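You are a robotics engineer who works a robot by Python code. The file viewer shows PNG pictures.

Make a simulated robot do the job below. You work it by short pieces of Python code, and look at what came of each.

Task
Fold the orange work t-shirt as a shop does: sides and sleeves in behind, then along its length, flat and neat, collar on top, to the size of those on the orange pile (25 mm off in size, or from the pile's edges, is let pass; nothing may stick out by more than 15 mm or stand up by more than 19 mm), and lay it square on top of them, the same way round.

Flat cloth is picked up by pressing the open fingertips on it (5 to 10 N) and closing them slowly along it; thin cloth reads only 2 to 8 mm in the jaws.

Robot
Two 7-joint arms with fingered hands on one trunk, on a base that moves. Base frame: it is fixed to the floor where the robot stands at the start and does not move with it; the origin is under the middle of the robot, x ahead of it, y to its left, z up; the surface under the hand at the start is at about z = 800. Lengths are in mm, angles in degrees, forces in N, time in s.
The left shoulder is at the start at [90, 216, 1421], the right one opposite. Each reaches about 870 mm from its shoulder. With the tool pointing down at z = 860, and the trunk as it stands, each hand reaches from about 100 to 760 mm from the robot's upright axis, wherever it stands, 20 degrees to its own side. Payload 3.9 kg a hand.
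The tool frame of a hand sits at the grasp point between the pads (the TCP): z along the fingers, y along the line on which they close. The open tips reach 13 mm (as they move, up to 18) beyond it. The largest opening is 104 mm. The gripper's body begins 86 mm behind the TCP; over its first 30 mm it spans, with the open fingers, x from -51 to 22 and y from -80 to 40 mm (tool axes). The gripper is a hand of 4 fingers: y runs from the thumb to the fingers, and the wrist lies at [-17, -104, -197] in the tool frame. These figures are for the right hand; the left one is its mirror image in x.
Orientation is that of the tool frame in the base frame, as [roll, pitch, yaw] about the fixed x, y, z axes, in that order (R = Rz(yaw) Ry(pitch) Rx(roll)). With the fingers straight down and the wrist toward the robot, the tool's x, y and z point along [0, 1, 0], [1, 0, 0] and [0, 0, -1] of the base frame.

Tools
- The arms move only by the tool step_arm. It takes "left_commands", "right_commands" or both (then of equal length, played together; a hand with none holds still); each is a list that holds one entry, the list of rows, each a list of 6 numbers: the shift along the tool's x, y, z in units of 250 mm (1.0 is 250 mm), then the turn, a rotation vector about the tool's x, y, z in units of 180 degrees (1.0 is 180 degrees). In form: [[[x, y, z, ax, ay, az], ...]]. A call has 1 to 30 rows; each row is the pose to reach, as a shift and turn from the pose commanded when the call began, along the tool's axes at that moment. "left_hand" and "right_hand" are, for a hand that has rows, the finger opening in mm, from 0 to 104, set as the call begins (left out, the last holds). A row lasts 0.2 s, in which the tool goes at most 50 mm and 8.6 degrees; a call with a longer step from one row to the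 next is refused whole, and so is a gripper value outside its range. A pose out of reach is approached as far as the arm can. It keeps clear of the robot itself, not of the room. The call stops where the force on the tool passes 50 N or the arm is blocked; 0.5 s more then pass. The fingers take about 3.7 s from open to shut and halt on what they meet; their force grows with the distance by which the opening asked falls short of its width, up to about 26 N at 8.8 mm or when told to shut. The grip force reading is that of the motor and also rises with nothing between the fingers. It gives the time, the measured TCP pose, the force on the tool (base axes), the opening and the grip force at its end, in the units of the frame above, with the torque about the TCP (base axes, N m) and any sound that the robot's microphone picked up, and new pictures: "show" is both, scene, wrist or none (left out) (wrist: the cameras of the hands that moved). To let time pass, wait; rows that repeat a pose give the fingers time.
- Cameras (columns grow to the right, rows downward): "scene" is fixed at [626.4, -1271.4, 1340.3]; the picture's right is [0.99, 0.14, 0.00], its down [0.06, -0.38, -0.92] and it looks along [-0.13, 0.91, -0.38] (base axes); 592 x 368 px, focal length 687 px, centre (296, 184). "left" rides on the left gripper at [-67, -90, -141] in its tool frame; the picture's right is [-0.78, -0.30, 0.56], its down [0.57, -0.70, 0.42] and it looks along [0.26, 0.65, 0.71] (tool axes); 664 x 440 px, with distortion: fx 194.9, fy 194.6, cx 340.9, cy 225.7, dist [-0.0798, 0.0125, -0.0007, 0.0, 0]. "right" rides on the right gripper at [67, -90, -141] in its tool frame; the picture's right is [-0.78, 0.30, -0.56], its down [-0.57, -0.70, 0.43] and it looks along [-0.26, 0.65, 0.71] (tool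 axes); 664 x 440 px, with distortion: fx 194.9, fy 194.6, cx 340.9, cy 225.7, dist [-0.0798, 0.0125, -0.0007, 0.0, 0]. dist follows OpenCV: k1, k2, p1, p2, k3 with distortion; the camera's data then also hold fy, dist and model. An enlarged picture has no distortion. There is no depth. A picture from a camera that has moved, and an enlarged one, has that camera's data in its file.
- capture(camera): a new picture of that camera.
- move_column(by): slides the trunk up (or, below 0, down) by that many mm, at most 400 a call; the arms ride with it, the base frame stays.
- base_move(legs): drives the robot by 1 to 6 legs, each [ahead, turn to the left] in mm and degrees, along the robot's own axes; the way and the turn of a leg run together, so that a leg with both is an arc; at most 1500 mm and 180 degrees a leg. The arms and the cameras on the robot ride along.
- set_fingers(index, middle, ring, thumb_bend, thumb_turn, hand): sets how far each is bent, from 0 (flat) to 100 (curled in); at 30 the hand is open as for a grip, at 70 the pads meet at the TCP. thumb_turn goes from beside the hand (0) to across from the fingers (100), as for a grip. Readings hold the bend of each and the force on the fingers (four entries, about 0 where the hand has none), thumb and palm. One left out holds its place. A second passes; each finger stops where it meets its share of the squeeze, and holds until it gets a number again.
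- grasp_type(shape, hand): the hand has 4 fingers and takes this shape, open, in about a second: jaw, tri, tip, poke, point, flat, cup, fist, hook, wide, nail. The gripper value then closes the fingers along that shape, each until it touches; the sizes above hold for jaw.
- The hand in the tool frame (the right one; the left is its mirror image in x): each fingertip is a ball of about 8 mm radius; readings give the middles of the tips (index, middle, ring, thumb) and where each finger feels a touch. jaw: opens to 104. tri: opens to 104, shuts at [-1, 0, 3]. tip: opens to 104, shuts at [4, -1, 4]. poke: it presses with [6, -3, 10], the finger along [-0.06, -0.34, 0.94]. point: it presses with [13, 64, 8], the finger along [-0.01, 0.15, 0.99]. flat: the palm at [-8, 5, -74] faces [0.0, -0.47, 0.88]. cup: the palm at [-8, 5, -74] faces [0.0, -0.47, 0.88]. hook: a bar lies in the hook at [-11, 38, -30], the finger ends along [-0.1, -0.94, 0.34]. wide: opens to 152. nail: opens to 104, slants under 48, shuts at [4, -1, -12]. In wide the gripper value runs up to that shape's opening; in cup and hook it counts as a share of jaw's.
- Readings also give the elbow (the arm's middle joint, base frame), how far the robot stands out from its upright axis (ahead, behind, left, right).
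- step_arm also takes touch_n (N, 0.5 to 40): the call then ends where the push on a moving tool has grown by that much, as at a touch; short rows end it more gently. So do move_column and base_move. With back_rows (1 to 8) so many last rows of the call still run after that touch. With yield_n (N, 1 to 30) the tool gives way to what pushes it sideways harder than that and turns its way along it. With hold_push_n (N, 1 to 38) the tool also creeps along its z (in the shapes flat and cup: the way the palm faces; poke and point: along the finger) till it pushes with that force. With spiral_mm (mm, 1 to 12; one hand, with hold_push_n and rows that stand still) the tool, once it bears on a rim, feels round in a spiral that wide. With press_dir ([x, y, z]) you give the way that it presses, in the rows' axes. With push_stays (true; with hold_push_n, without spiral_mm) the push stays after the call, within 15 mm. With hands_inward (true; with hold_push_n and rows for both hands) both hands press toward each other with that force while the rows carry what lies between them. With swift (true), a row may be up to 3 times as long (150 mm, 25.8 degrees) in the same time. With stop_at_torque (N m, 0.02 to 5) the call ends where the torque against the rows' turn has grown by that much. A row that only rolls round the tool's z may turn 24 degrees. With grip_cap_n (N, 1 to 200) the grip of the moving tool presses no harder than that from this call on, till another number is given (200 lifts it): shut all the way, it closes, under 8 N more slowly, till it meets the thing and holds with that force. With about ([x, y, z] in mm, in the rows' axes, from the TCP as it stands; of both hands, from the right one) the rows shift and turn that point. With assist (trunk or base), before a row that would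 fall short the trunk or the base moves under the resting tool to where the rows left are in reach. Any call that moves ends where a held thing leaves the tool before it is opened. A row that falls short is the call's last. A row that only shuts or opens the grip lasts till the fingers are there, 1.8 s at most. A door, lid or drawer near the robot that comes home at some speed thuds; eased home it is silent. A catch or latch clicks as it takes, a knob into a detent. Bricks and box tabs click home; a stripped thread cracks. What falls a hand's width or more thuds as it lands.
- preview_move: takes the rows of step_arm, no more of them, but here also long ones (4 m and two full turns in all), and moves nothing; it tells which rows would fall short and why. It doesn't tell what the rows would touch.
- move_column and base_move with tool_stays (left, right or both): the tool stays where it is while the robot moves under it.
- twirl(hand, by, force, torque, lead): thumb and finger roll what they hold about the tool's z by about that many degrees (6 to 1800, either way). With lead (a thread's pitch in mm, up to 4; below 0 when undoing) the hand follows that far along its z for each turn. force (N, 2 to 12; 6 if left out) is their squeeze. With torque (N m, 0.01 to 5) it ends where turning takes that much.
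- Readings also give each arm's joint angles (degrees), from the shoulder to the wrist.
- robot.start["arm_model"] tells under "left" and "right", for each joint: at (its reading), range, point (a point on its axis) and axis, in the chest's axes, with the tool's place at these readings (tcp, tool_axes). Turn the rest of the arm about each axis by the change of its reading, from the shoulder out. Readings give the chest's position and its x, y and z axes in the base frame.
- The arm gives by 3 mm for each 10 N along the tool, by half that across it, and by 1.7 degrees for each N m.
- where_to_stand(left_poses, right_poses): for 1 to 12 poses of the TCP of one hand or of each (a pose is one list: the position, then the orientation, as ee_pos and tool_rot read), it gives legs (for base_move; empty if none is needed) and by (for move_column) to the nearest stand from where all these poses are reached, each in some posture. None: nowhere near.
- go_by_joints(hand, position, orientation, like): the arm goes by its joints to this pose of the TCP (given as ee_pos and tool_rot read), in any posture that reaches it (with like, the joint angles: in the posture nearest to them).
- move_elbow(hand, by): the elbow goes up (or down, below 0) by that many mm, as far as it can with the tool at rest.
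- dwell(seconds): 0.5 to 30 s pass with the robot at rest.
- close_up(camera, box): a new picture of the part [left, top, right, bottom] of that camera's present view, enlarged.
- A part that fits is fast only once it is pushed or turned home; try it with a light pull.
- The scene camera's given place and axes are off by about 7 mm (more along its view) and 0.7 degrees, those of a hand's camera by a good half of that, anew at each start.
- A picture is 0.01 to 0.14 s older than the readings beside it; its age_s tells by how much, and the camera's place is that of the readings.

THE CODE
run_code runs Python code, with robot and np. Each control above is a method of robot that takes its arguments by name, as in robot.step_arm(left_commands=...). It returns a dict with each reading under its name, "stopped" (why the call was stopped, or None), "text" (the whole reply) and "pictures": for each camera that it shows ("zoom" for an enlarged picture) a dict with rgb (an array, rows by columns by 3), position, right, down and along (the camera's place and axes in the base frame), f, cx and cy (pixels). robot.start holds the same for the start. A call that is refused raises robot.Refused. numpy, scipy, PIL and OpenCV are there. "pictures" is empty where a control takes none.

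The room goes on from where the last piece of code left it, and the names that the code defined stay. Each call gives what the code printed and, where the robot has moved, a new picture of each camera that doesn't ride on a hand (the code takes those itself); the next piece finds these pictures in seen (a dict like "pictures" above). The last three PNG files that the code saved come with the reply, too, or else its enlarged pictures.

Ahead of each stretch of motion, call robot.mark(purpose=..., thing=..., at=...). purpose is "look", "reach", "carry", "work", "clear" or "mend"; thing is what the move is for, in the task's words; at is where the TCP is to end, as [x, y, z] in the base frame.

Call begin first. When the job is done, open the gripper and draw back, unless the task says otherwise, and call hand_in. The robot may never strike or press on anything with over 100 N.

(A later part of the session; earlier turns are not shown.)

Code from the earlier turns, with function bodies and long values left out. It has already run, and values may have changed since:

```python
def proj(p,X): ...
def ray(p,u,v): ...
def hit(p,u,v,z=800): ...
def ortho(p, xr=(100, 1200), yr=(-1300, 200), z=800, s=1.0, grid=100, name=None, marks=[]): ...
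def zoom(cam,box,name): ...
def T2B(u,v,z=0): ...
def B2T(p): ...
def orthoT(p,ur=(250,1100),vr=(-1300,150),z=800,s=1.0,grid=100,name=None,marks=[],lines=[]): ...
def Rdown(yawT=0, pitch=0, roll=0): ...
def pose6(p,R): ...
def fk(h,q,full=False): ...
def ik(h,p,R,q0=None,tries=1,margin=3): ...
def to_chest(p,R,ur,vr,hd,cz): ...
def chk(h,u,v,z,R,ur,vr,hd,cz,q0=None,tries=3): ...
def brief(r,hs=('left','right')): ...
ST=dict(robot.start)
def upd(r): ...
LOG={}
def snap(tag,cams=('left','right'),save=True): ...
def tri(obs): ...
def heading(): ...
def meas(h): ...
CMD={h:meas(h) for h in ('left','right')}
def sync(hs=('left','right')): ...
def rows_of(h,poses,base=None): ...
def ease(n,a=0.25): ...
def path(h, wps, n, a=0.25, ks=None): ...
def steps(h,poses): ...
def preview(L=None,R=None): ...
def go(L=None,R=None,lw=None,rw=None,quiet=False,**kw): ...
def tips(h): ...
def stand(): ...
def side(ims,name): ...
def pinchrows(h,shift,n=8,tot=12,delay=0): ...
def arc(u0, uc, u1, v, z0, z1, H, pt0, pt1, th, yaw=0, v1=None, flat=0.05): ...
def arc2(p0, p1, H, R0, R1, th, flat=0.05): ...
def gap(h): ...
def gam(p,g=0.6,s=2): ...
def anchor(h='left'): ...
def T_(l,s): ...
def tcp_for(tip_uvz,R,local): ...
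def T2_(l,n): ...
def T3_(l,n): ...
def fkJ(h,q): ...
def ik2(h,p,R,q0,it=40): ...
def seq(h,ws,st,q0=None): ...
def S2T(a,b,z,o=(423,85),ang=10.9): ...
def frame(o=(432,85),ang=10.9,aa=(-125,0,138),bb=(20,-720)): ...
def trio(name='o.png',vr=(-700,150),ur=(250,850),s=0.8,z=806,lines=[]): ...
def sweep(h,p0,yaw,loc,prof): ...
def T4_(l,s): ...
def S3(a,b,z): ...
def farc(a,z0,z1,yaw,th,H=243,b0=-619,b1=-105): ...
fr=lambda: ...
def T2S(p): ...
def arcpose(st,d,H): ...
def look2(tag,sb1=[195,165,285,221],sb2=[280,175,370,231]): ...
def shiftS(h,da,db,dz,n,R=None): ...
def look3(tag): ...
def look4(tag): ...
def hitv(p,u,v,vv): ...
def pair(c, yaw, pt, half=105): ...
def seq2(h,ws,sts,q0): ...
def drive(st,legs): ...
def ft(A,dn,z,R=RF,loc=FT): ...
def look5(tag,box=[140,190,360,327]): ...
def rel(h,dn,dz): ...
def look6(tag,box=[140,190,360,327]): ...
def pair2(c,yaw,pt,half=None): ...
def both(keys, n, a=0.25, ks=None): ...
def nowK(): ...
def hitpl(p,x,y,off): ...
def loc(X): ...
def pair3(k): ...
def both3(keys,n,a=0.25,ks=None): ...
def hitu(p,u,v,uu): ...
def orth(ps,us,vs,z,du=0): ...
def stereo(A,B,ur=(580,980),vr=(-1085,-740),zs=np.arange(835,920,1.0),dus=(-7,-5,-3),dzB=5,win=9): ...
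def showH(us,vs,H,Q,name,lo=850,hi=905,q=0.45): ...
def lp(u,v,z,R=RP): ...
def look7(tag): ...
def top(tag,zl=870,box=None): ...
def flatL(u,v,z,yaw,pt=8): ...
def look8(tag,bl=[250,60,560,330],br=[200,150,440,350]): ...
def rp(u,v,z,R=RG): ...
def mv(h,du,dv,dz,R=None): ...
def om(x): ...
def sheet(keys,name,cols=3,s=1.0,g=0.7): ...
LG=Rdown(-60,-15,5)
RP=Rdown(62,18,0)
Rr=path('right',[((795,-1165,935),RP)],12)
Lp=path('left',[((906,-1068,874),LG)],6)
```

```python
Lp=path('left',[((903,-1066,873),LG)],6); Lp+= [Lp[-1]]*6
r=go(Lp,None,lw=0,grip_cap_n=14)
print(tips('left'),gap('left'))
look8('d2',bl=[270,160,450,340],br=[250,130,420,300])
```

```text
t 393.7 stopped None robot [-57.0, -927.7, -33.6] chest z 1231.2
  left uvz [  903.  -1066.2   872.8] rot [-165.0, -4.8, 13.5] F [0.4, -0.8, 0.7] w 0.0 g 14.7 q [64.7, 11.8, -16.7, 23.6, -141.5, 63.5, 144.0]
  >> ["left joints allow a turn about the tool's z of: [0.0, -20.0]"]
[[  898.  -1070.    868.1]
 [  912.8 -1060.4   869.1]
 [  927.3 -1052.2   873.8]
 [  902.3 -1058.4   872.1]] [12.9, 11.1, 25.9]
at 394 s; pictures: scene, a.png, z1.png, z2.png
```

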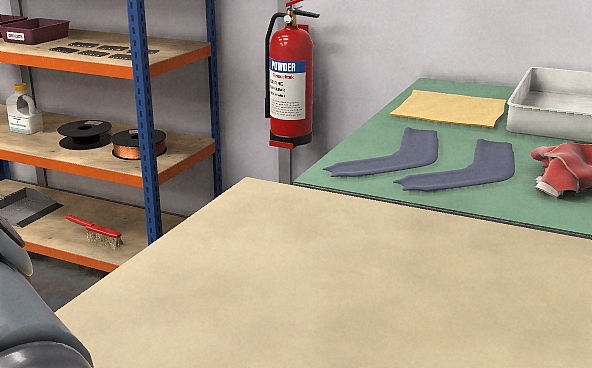

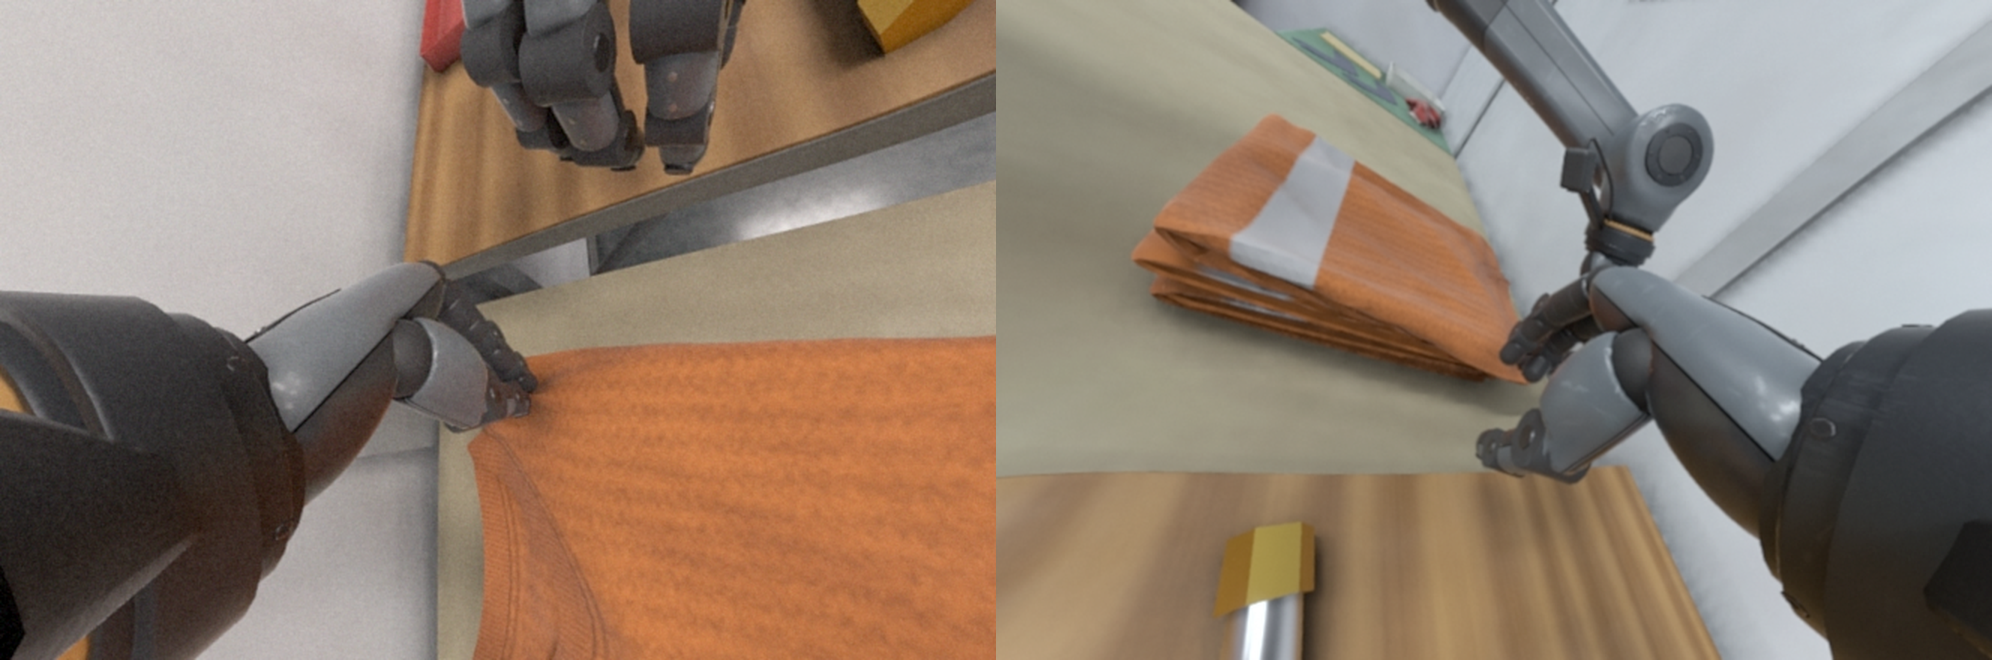

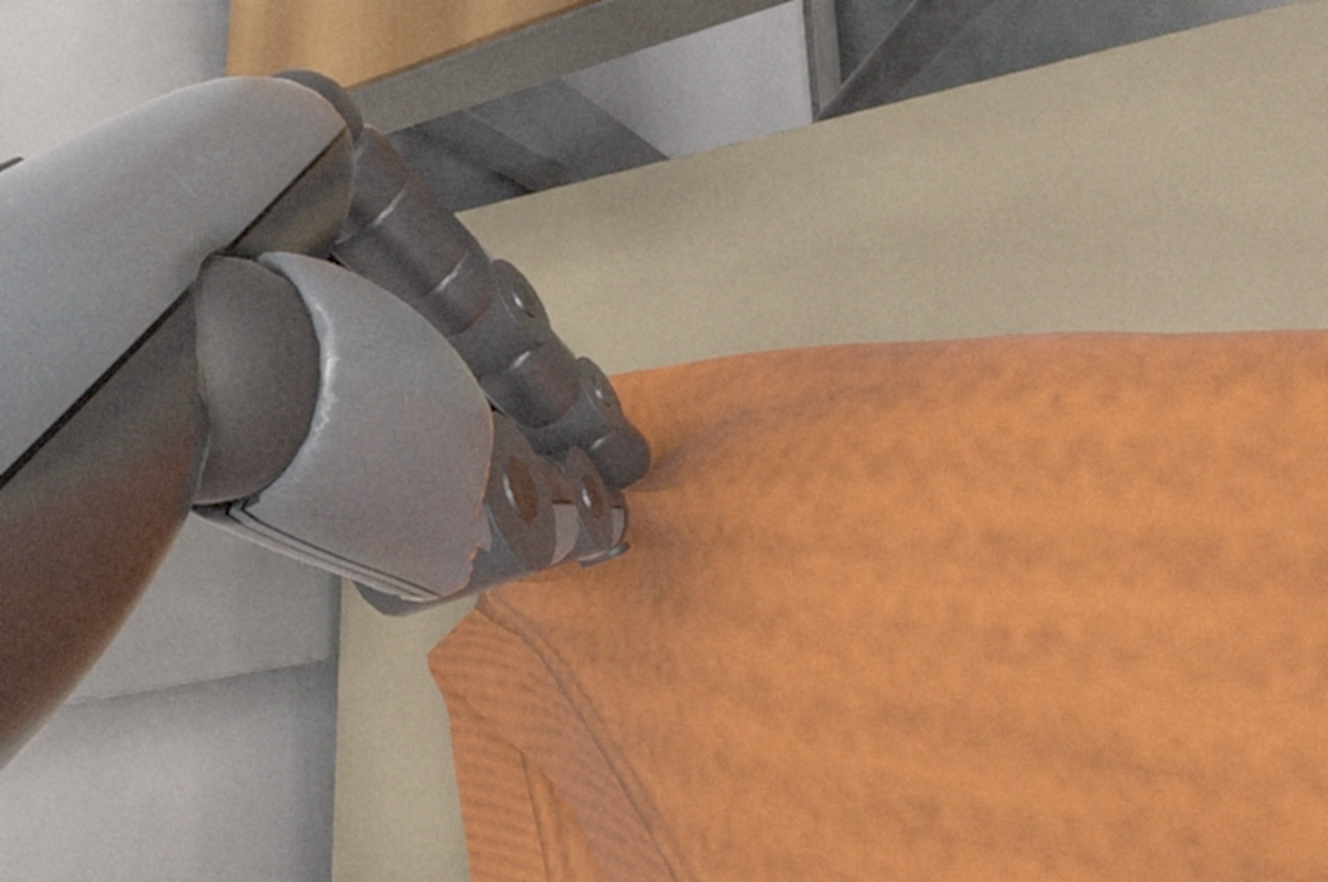

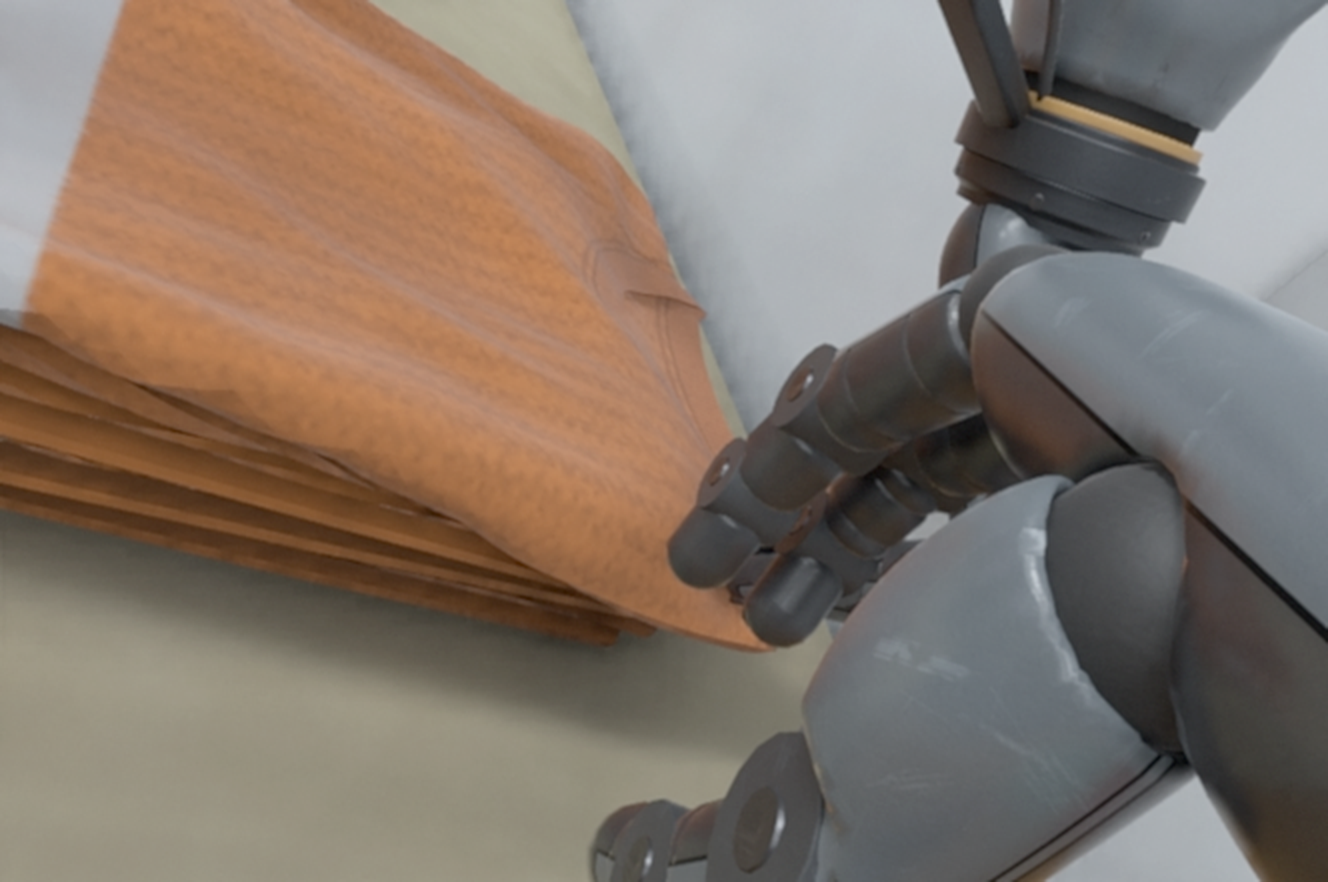

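```python
print(B2T(LOG['d2_l']['position']).round(),B2T(LOG['d2_r']['position']).round())
for z in (850,865): print(z,[B2T(hit(LOG['d2_l'],x/2,y/2,z)).round()[:2] for x,y in [(615,374),(800,348),(1050,333),(1300,330)]])
for vv in (-1088,-1094): print(vv,[hitv(LOG['d2_r'],x/2,y/2,vv) for x,y in [(770,651),(700,640),(610,605),(500,545),(380,485)]])
print('before',[hitv(LOG['d1_r'],x/2,y/2,-1088) for x,y in [(755,658),(660,618),(550,560),(450,505)]])
print('pile corner',[hitv(LOG['d1_r'],x/2,y/2,vv) for vv in (-1065,-1075) for x,y in [(615,640),(655,628)]])
print('pile bottom on table',[B2T(hit(LOG['d1_r'],x/2,y/2,805)).round() for x,y in [(612,644),(300,578),(10,510)]])
print('fingertip seen', hitv(LOG['d1_r'],790/2,678/2,-1101.5))
```

```text
[  807. -1060.  1025.] [  676. -1248.  1041.]
850 [array([  902., -1093.]), array([  860., -1093.]), array([  816., -1091.]), array([  782., -1087.])]
865 [array([  894., -1090.]), array([  855., -1091.]), array([  815., -1088.]), array([  784., -1085.])]
-1088 [array([  920., -1088.,   862.]), array([  889., -1088.,   860.]), array([  847., -1088.,   867.]), array([  801., -1088.,   879.]), array([  763., -1088.,   889.])]
-1094 [array([  911., -1094.,   869.]), array([  881., -1094.,   867.]), array([  840., -1094.,   873.]), array([  796., -1094.,   885.]), array([  760., -1094.,   894.])]
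before [array([  919., -1088.,   856.]), array([  868., -1088.,   865.]), array([  819., -1088.,   878.]), array([  782., -1088.,   888.])]
pile corner [array([  888., -1065.,   823.]), array([  898., -1065.,   834.]), array([  876., -1075.,   835.]), array([  886., -1075.,   845.])]
pile bottom on table [array([  903., -1052.,   805.]), array([  782., -1051.,   805.]), array([  705., -1048.,   805.])]
fingertip seen [  921. -1102.   865.]
at 394 s; pictures: none, as the robot has not moved
```

```python
LG2=Rdown(-72,-21,10)
def fiL(w): return np.array([-(7+5*w/104),8+w*0.49,4.5])
def lpi(u,v,z,w=56,R=None):
    R=LG2 if R is None else R; return (tcp_for((u,v,z),R,fiL(w)),R)
print(lpi(898,-1112,845)[0],lpi(895,-1074,872,0)[0])
for nm,loc_ in [('mid',(11,36,5)),('ring',(33,36,1)),('thumb',(0,-37,2))]: print(nm,(np.array(lpi(898,-1112,845)[0])+B2T(LG2@np.array(loc_))).round())
Lp=path('left',[mv('left',0,0,16),lpi(900,-1116,880),lpi(898,-1114,846)],13,ks=np.array([0,0.3,0.65,1]))
preview(Lp,None)
preview(Lp+[(T2B(*lpi(895,-1074,872,0)[0]),LG2)],None)
```

```text
(np.float64(896.787706862268), np.float64(-1079.909201017175), np.float64(863.4091117220387)) (np.float64(899.1305234687018), np.float64(-1066.9328281268715), np.float64(880.1390329640667))
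mid [  918. -1107.   848.]
ring [  939. -1103.   855.]
thumb [  886. -1046.   875.]
L steps [10.6  4.6]
left hand would fall short: row 10, 11, 12, 13 (row 10: joint 5 at its end (1 is at the shoulder); short by 5.0 mm and 0.0 degrees; another posture of the arm reaches the last pose; with assist the robot looks for a place from which the rows are in reach)
left fingertips at the last pose, as now bent (base frame): [[571.0, -1281.0, 859.0], [589.0, -1280.0, 861.0], [606.0, -1281.0, 868.0], [581.0, -1275.0, 864.0]]
L steps [21.8  4.6]
left hand would fall short: row 10, 11, 12, 13 (row 10: joint 5 at its end (1 is at the shoulder); short by 5.0 mm and 0.0 degrees; another posture of the arm reaches the last pose; with assist the robot looks for a place from which the rows are in reach)
left fingertips at the last pose, as now bent (base frame): [[577.0, -1268.0, 875.0], [595.0, -1267.0, 877.0], [612.0, -1268.0, 884.0], [587.0, -1261.0, 880.0]]
at 394 s; pictures: scene
```

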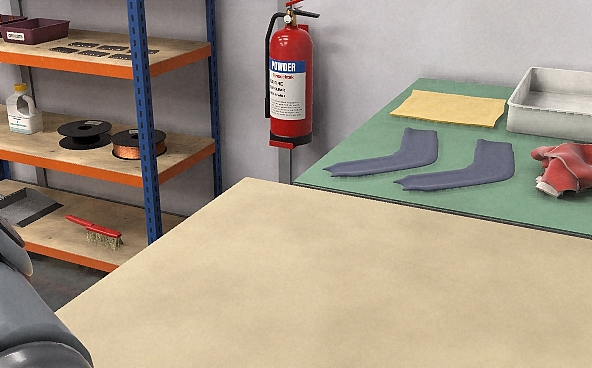

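```python
for LGc in [Rdown(-72,-18,10),Rdown(-76,-18,14),Rdown(-68,-17,8)]:
    LG2=LGc
    Lp=path('left',[mv('left',0,0,16),lpi(890,-1116,880),lpi(889,-1113,846)],13,ks=np.array([0,0.3,0.65,1]))
    preview(Lp,None)
    for nm,loc_ in [('mid',(11,36,5)),('ring',(33,36,1)),('thumb',(0,-37,2))]: print(nm,(np.array(lpi(889,-1113,846)[0])+B2T(LG2@np.array(loc_))).round())
```

```text
L steps [10.6  4.3]
every row is in reach
left fingertips at the last pose, as now bent (base frame): [[563.0, -1278.0, 857.0], [581.0, -1276.0, 860.0], [598.0, -1277.0, 867.0], [572.0, -1270.0, 862.0]]
mid [  909. -1108.   849.]
ring [  930. -1104.   856.]
thumb [  877. -1046.   872.]
L steps [10.6  6.1]
every row is in reach
left fingertips at the last pose, as now bent (base frame): [[565.0, -1278.0, 858.0], [583.0, -1278.0, 861.0], [599.0, -1280.0, 869.0], [575.0, -1271.0, 863.0]]
mid [  909. -1110.   850.]
ring [  930. -1108.   859.]
thumb [  881. -1045.   873.]
L steps [10.6  2.8]
every row is in reach
left fingertips at the last pose, as now bent (base frame): [[561.0, -1277.0, 857.0], [578.0, -1275.0, 859.0], [596.0, -1274.0, 865.0], [569.0, -1269.0, 861.0]]
mid [  909. -1106.   848.]
ring [  929. -1100.   855.]
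thumb [  872. -1046.   871.]
at 394 s; pictures: scene
```

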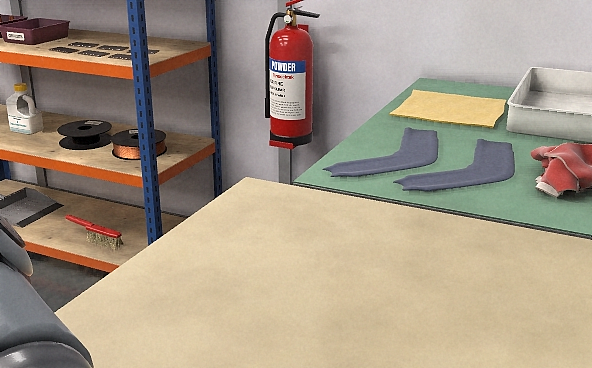

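```python
LG2=Rdown(-72,-18,10)
Lp=path('left',[mv('left',0,0,16),lpi(890,-1116,882),lpi(889,-1113,846)],14,ks=np.array([0,0.25,0.62,1]))
pc=B2T(Lp[-1][0]+LG2@np.array([-67,-90,-141.])); print('left cam',pc.round())
pr,Rr_=CMD['right']; print('right knuckles',[B2T(pr+Rr_@np.array(x,float)).round() for x in [(15,60,-45),(15,40,-90),(-40,60,-45)]])
Rr=path('right',[mv('right',-15,-15,-8)],14)
preview(Lp,Rr)
r=go(Lp,Rr,lw=56)
print(tips('left'))
look8('d3',bl=[270,160,450,340],br=[250,130,420,300])
```

```text
left cam [  787. -1064.  1012.]
right knuckles [array([  802., -1120.,   996.]), array([  787., -1149.,  1033.]), array([  851., -1146.,   996.])]
L steps [10.2  3.7]
R steps [2.2 0. ]
every row is in reach
left fingertips at the last pose, as now bent (base frame): [[563.0, -1278.0, 857.0], [581.0, -1276.0, 860.0], [598.0, -1277.0, 867.0], [572.0, -1270.0, 862.0]]
right fingertips at the last pose, as now bent (base frame): [[452.0, -1317.0, 933.0], [466.0, -1331.0, 932.0], [481.0, -1346.0, 936.0], [420.0, -1365.0, 915.0]]
t 397.0 stopped None robot [-57.0, -927.7, -33.6] chest z 1231.0
  left uvz [  887.3 -1080.3   863.4] rot [-161.4, -9.5, -0.4] F [-0.2, -0.4, 2.3] w 56.7 g 0.1 q [66.0, 10.6, -25.9, 22.8, -136.0, 63.1, 134.1]
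  right uvz [  779.8 -1179.8   927.1] rot [162.1, 0.1, 136.5] F [0.2, -0.1, 0.1] w 43.0 g 0.1 q [40.8, 21.6, -11.2, 53.7, -98.9, 76.9, 101.2]
  >> ["left joints allow a turn about the tool's z of: [0.0, -20.0]", "right joints allow a turn about the tool's z of: [70.0, -40.0]"]
[[  889.1 -1112.7   846.9]
 [  908.7 -1107.7   849.8]
 [  929.8 -1104.    856.3]
 [  876.6 -1044.9   872.1]]
at 397 s; pictures: scene, a.png, z1.png, z2.png
```

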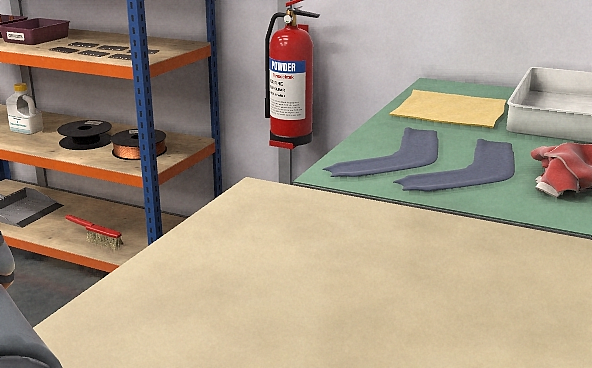

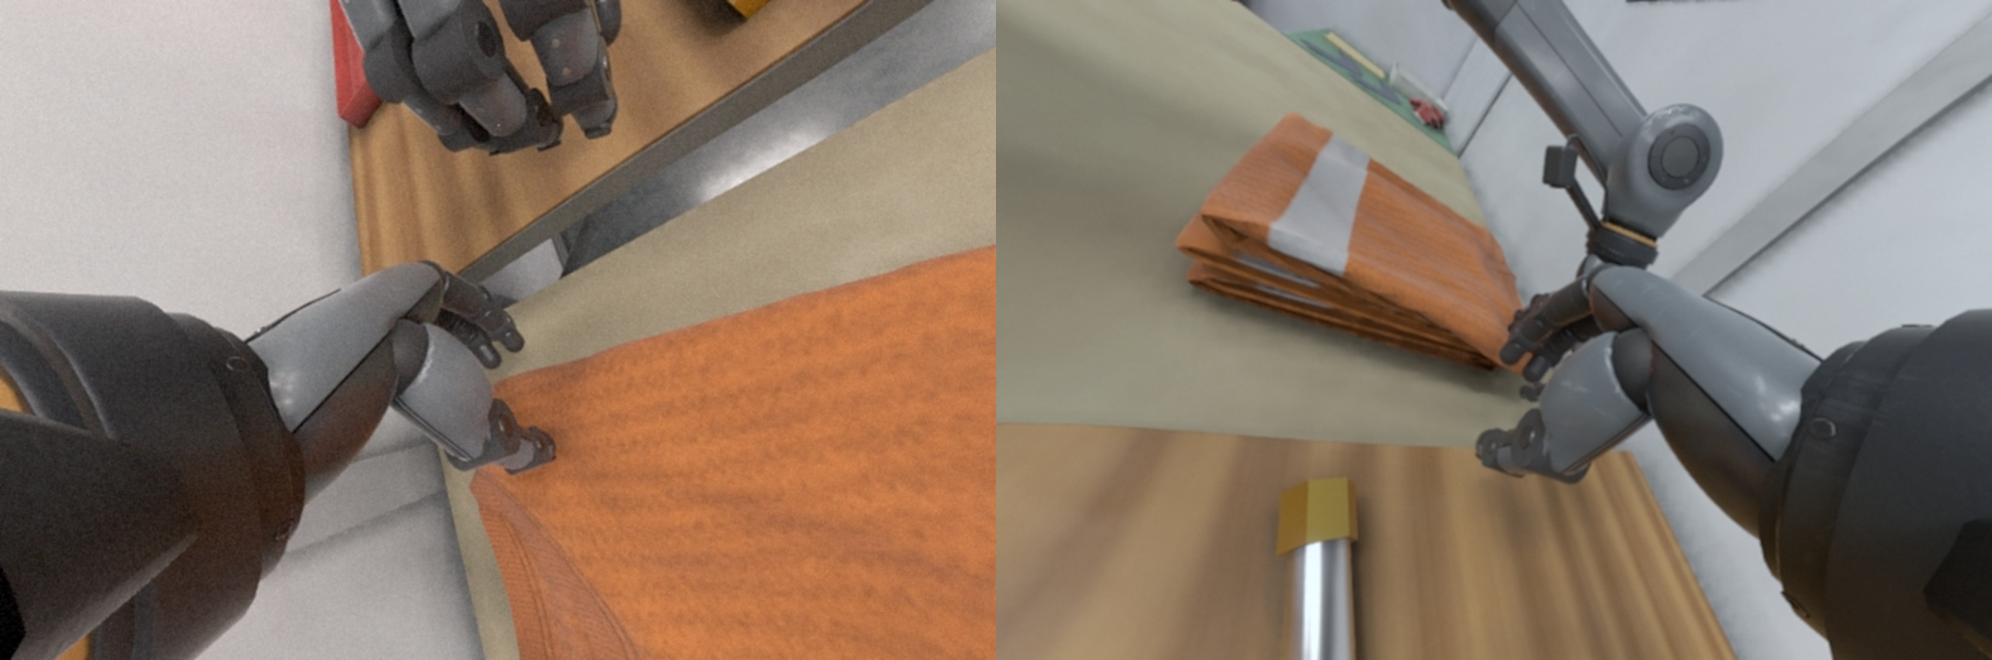

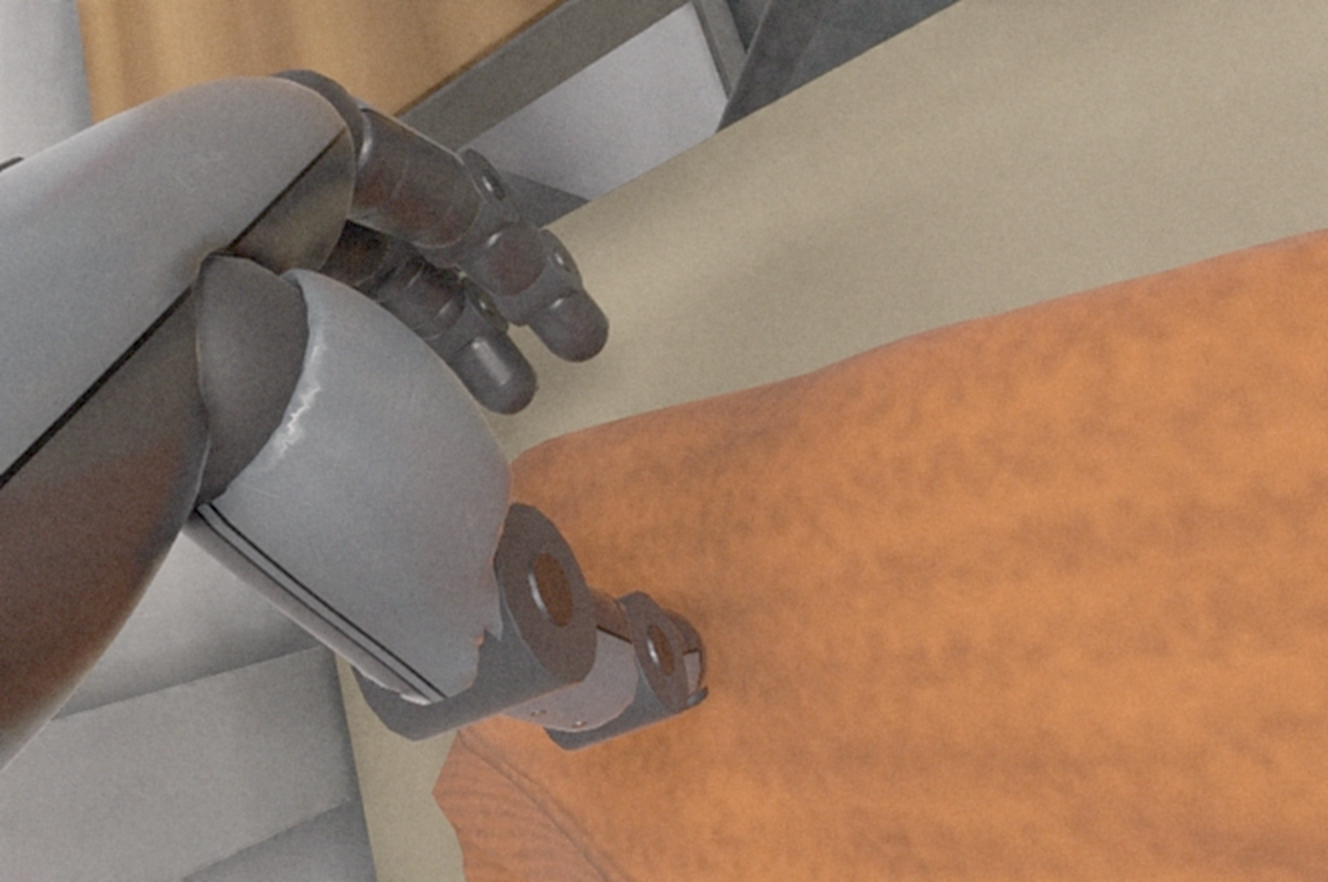

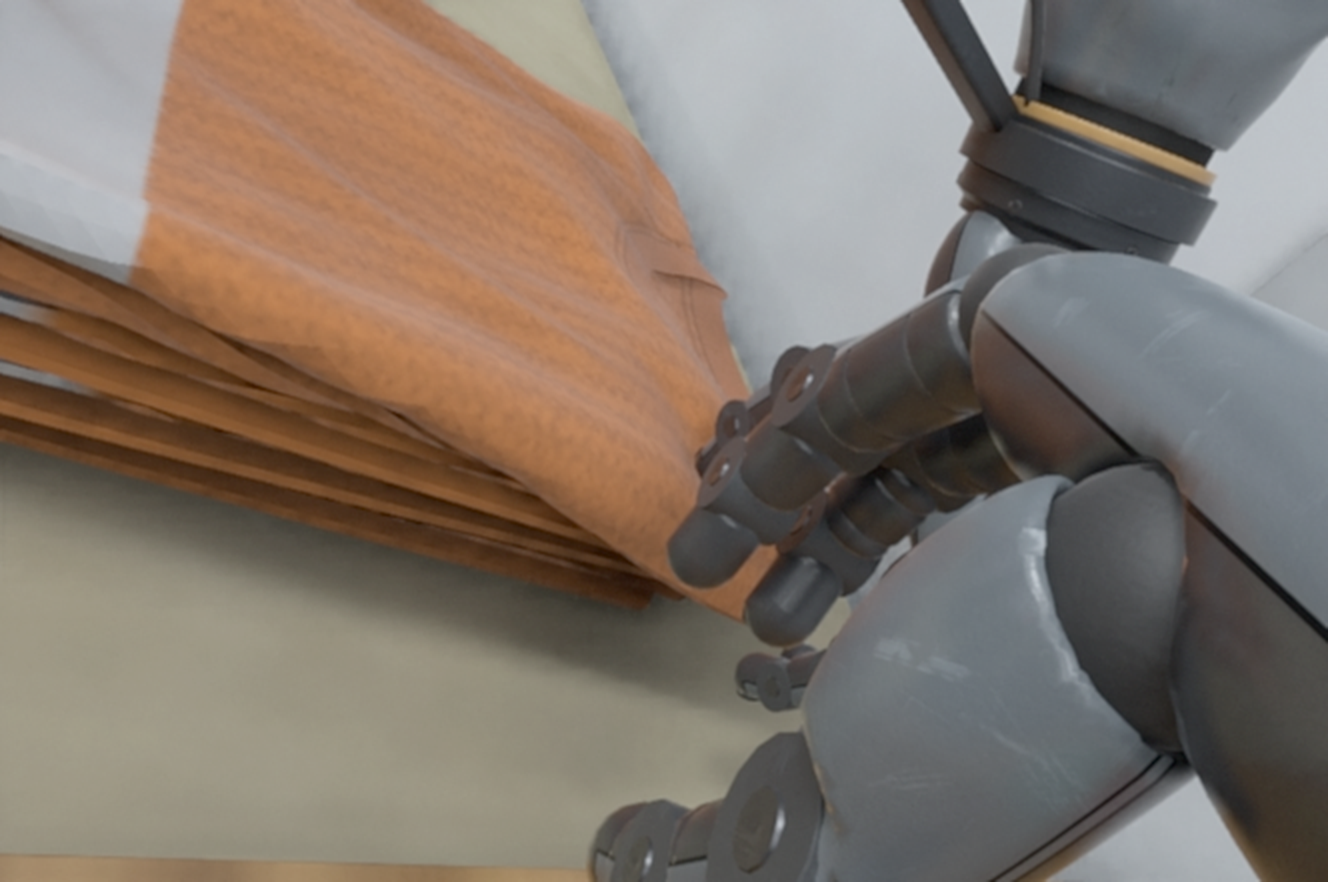

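```python
Lp=path('left',[mv('left',-3.5,11.5,-1.5)],5,a=0.1)
r=go(Lp,None,lw=32)
print(tips('left'))
look8('d4',bl=[270,160,450,340],br=[280,180,400,300])
```

```text
t 398.6 stopped None robot [-57.1, -927.7, -33.6] chest z 1231.2
  left uvz [  883.3 -1067.7   864.4] rot [-161.4, -9.5, -0.4] F [-1.2, 0.9, 6.2] w 25.8 g 2.7 q [62.3, 13.5, -27.2, 30.6, -135.7, 65.6, 136.2]
  >> ["left joints allow a turn about the tool's z of: [10.0, -20.0]"]
[[  880.5 -1083.4   854.9]
 [  899.6 -1079.9   857.6]
 [  917.1 -1072.5   863.6]
 [  877.9 -1047.1   869.5]]
at 399 s; pictures: scene, a.png, z1.png, z2.png
```

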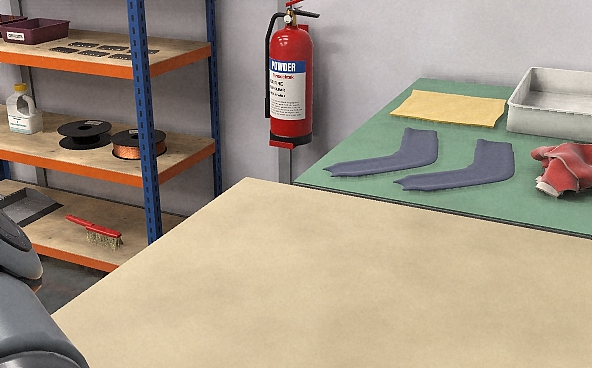

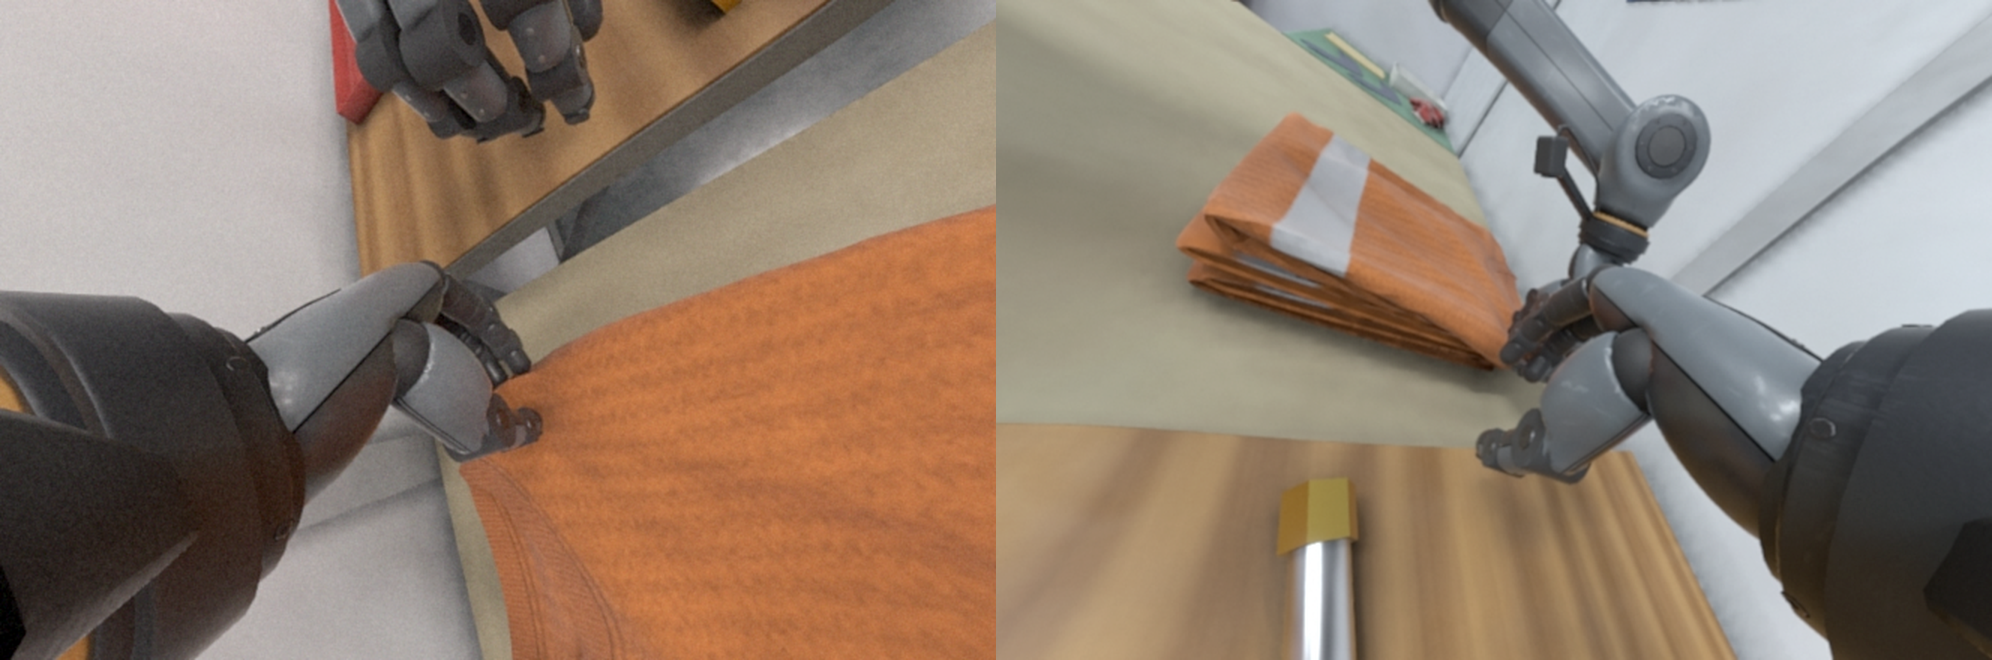

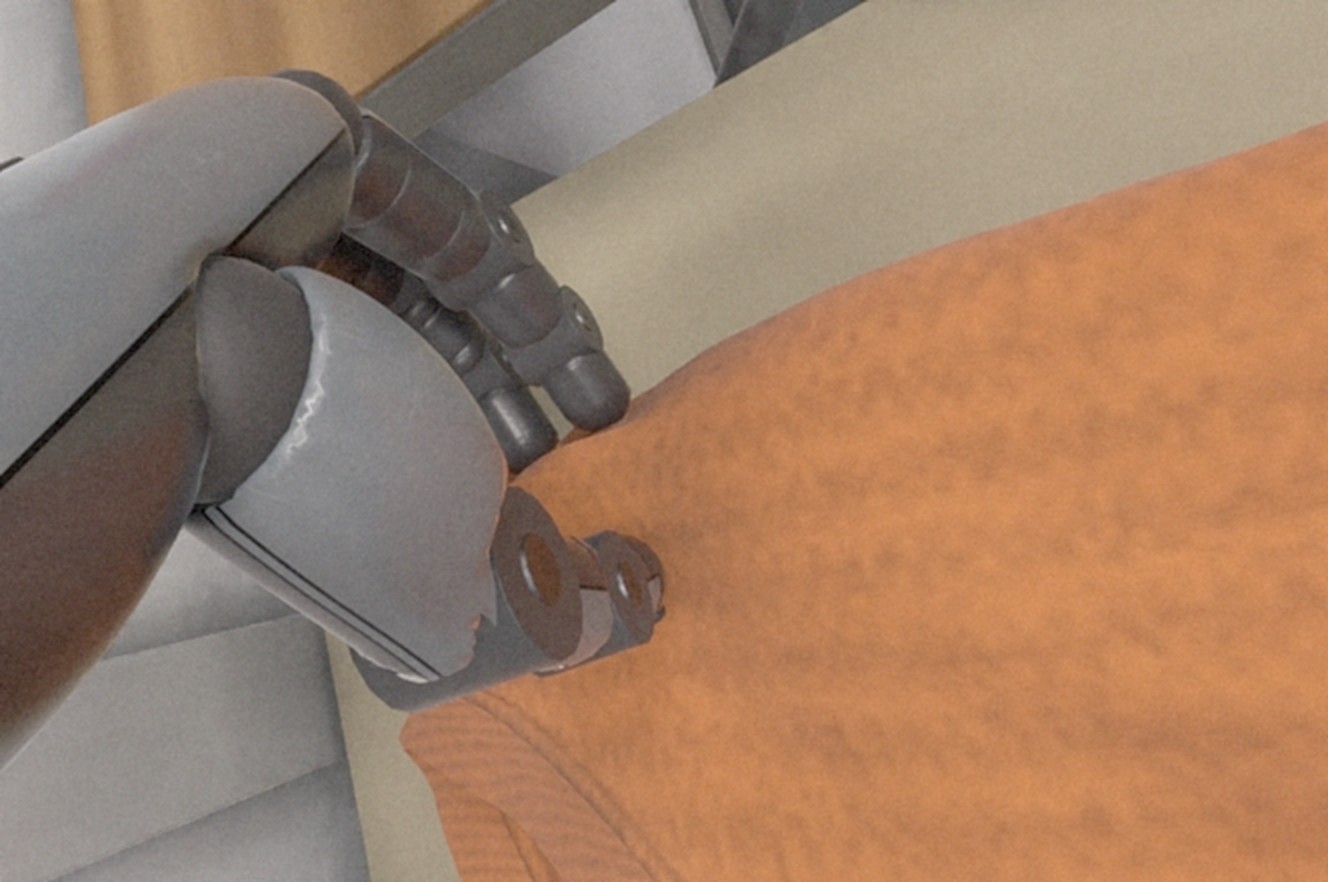

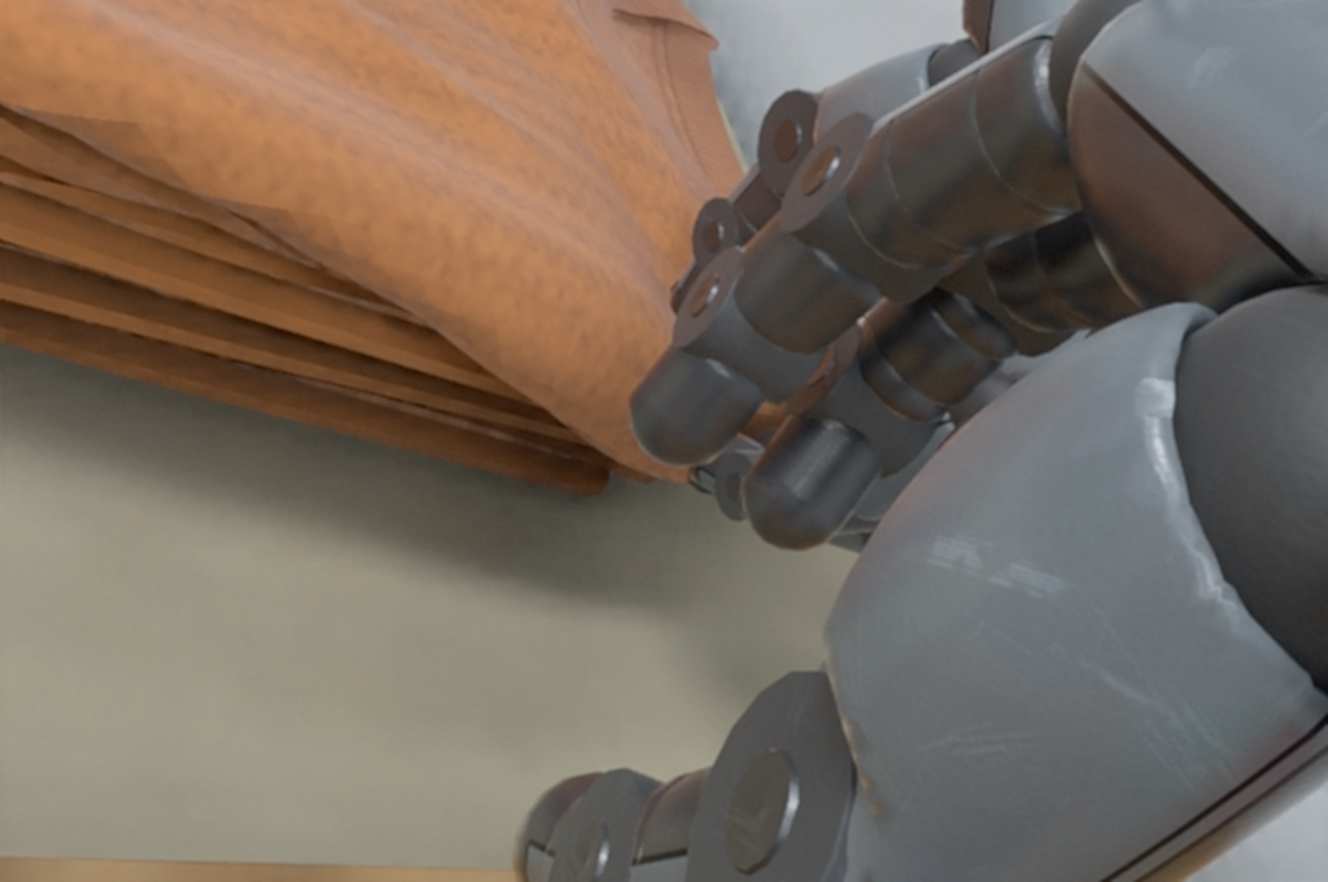

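```python
Lp=path('left',[mv('left',0,0,6)],5,a=0.1); Lp+=[Lp[-1]]
r=go(Lp,None,lw=0,grip_cap_n=16)
print(tips('left'),gap('left'))
look8('d5',bl=[270,160,450,340],br=[280,180,400,300])
```

```text
t 400.6 stopped None robot [-57.0, -927.7, -33.6] chest z 1231.2
  left uvz [  884.3 -1068.8   867.9] rot [-161.6, -9.4, -0.5] F [-1.0, -2.4, 1.6] w 8.4 g 16.0 q [62.2, 13.9, -27.2, 31.5, -135.4, 66.1, 136.4]
  >> ["left joints allow a turn about the tool's z of: [10.0, -20.0]"]
[[  879.2 -1078.    860.5]
 [  898.5 -1074.7   862.4]
 [  915.  -1066.1   870.2]
 [  881.7 -1059.9   869.4]] [20.3, 23.5, 33.9]
at 401 s; pictures: scene, a.png, z1.png, z2.png
```

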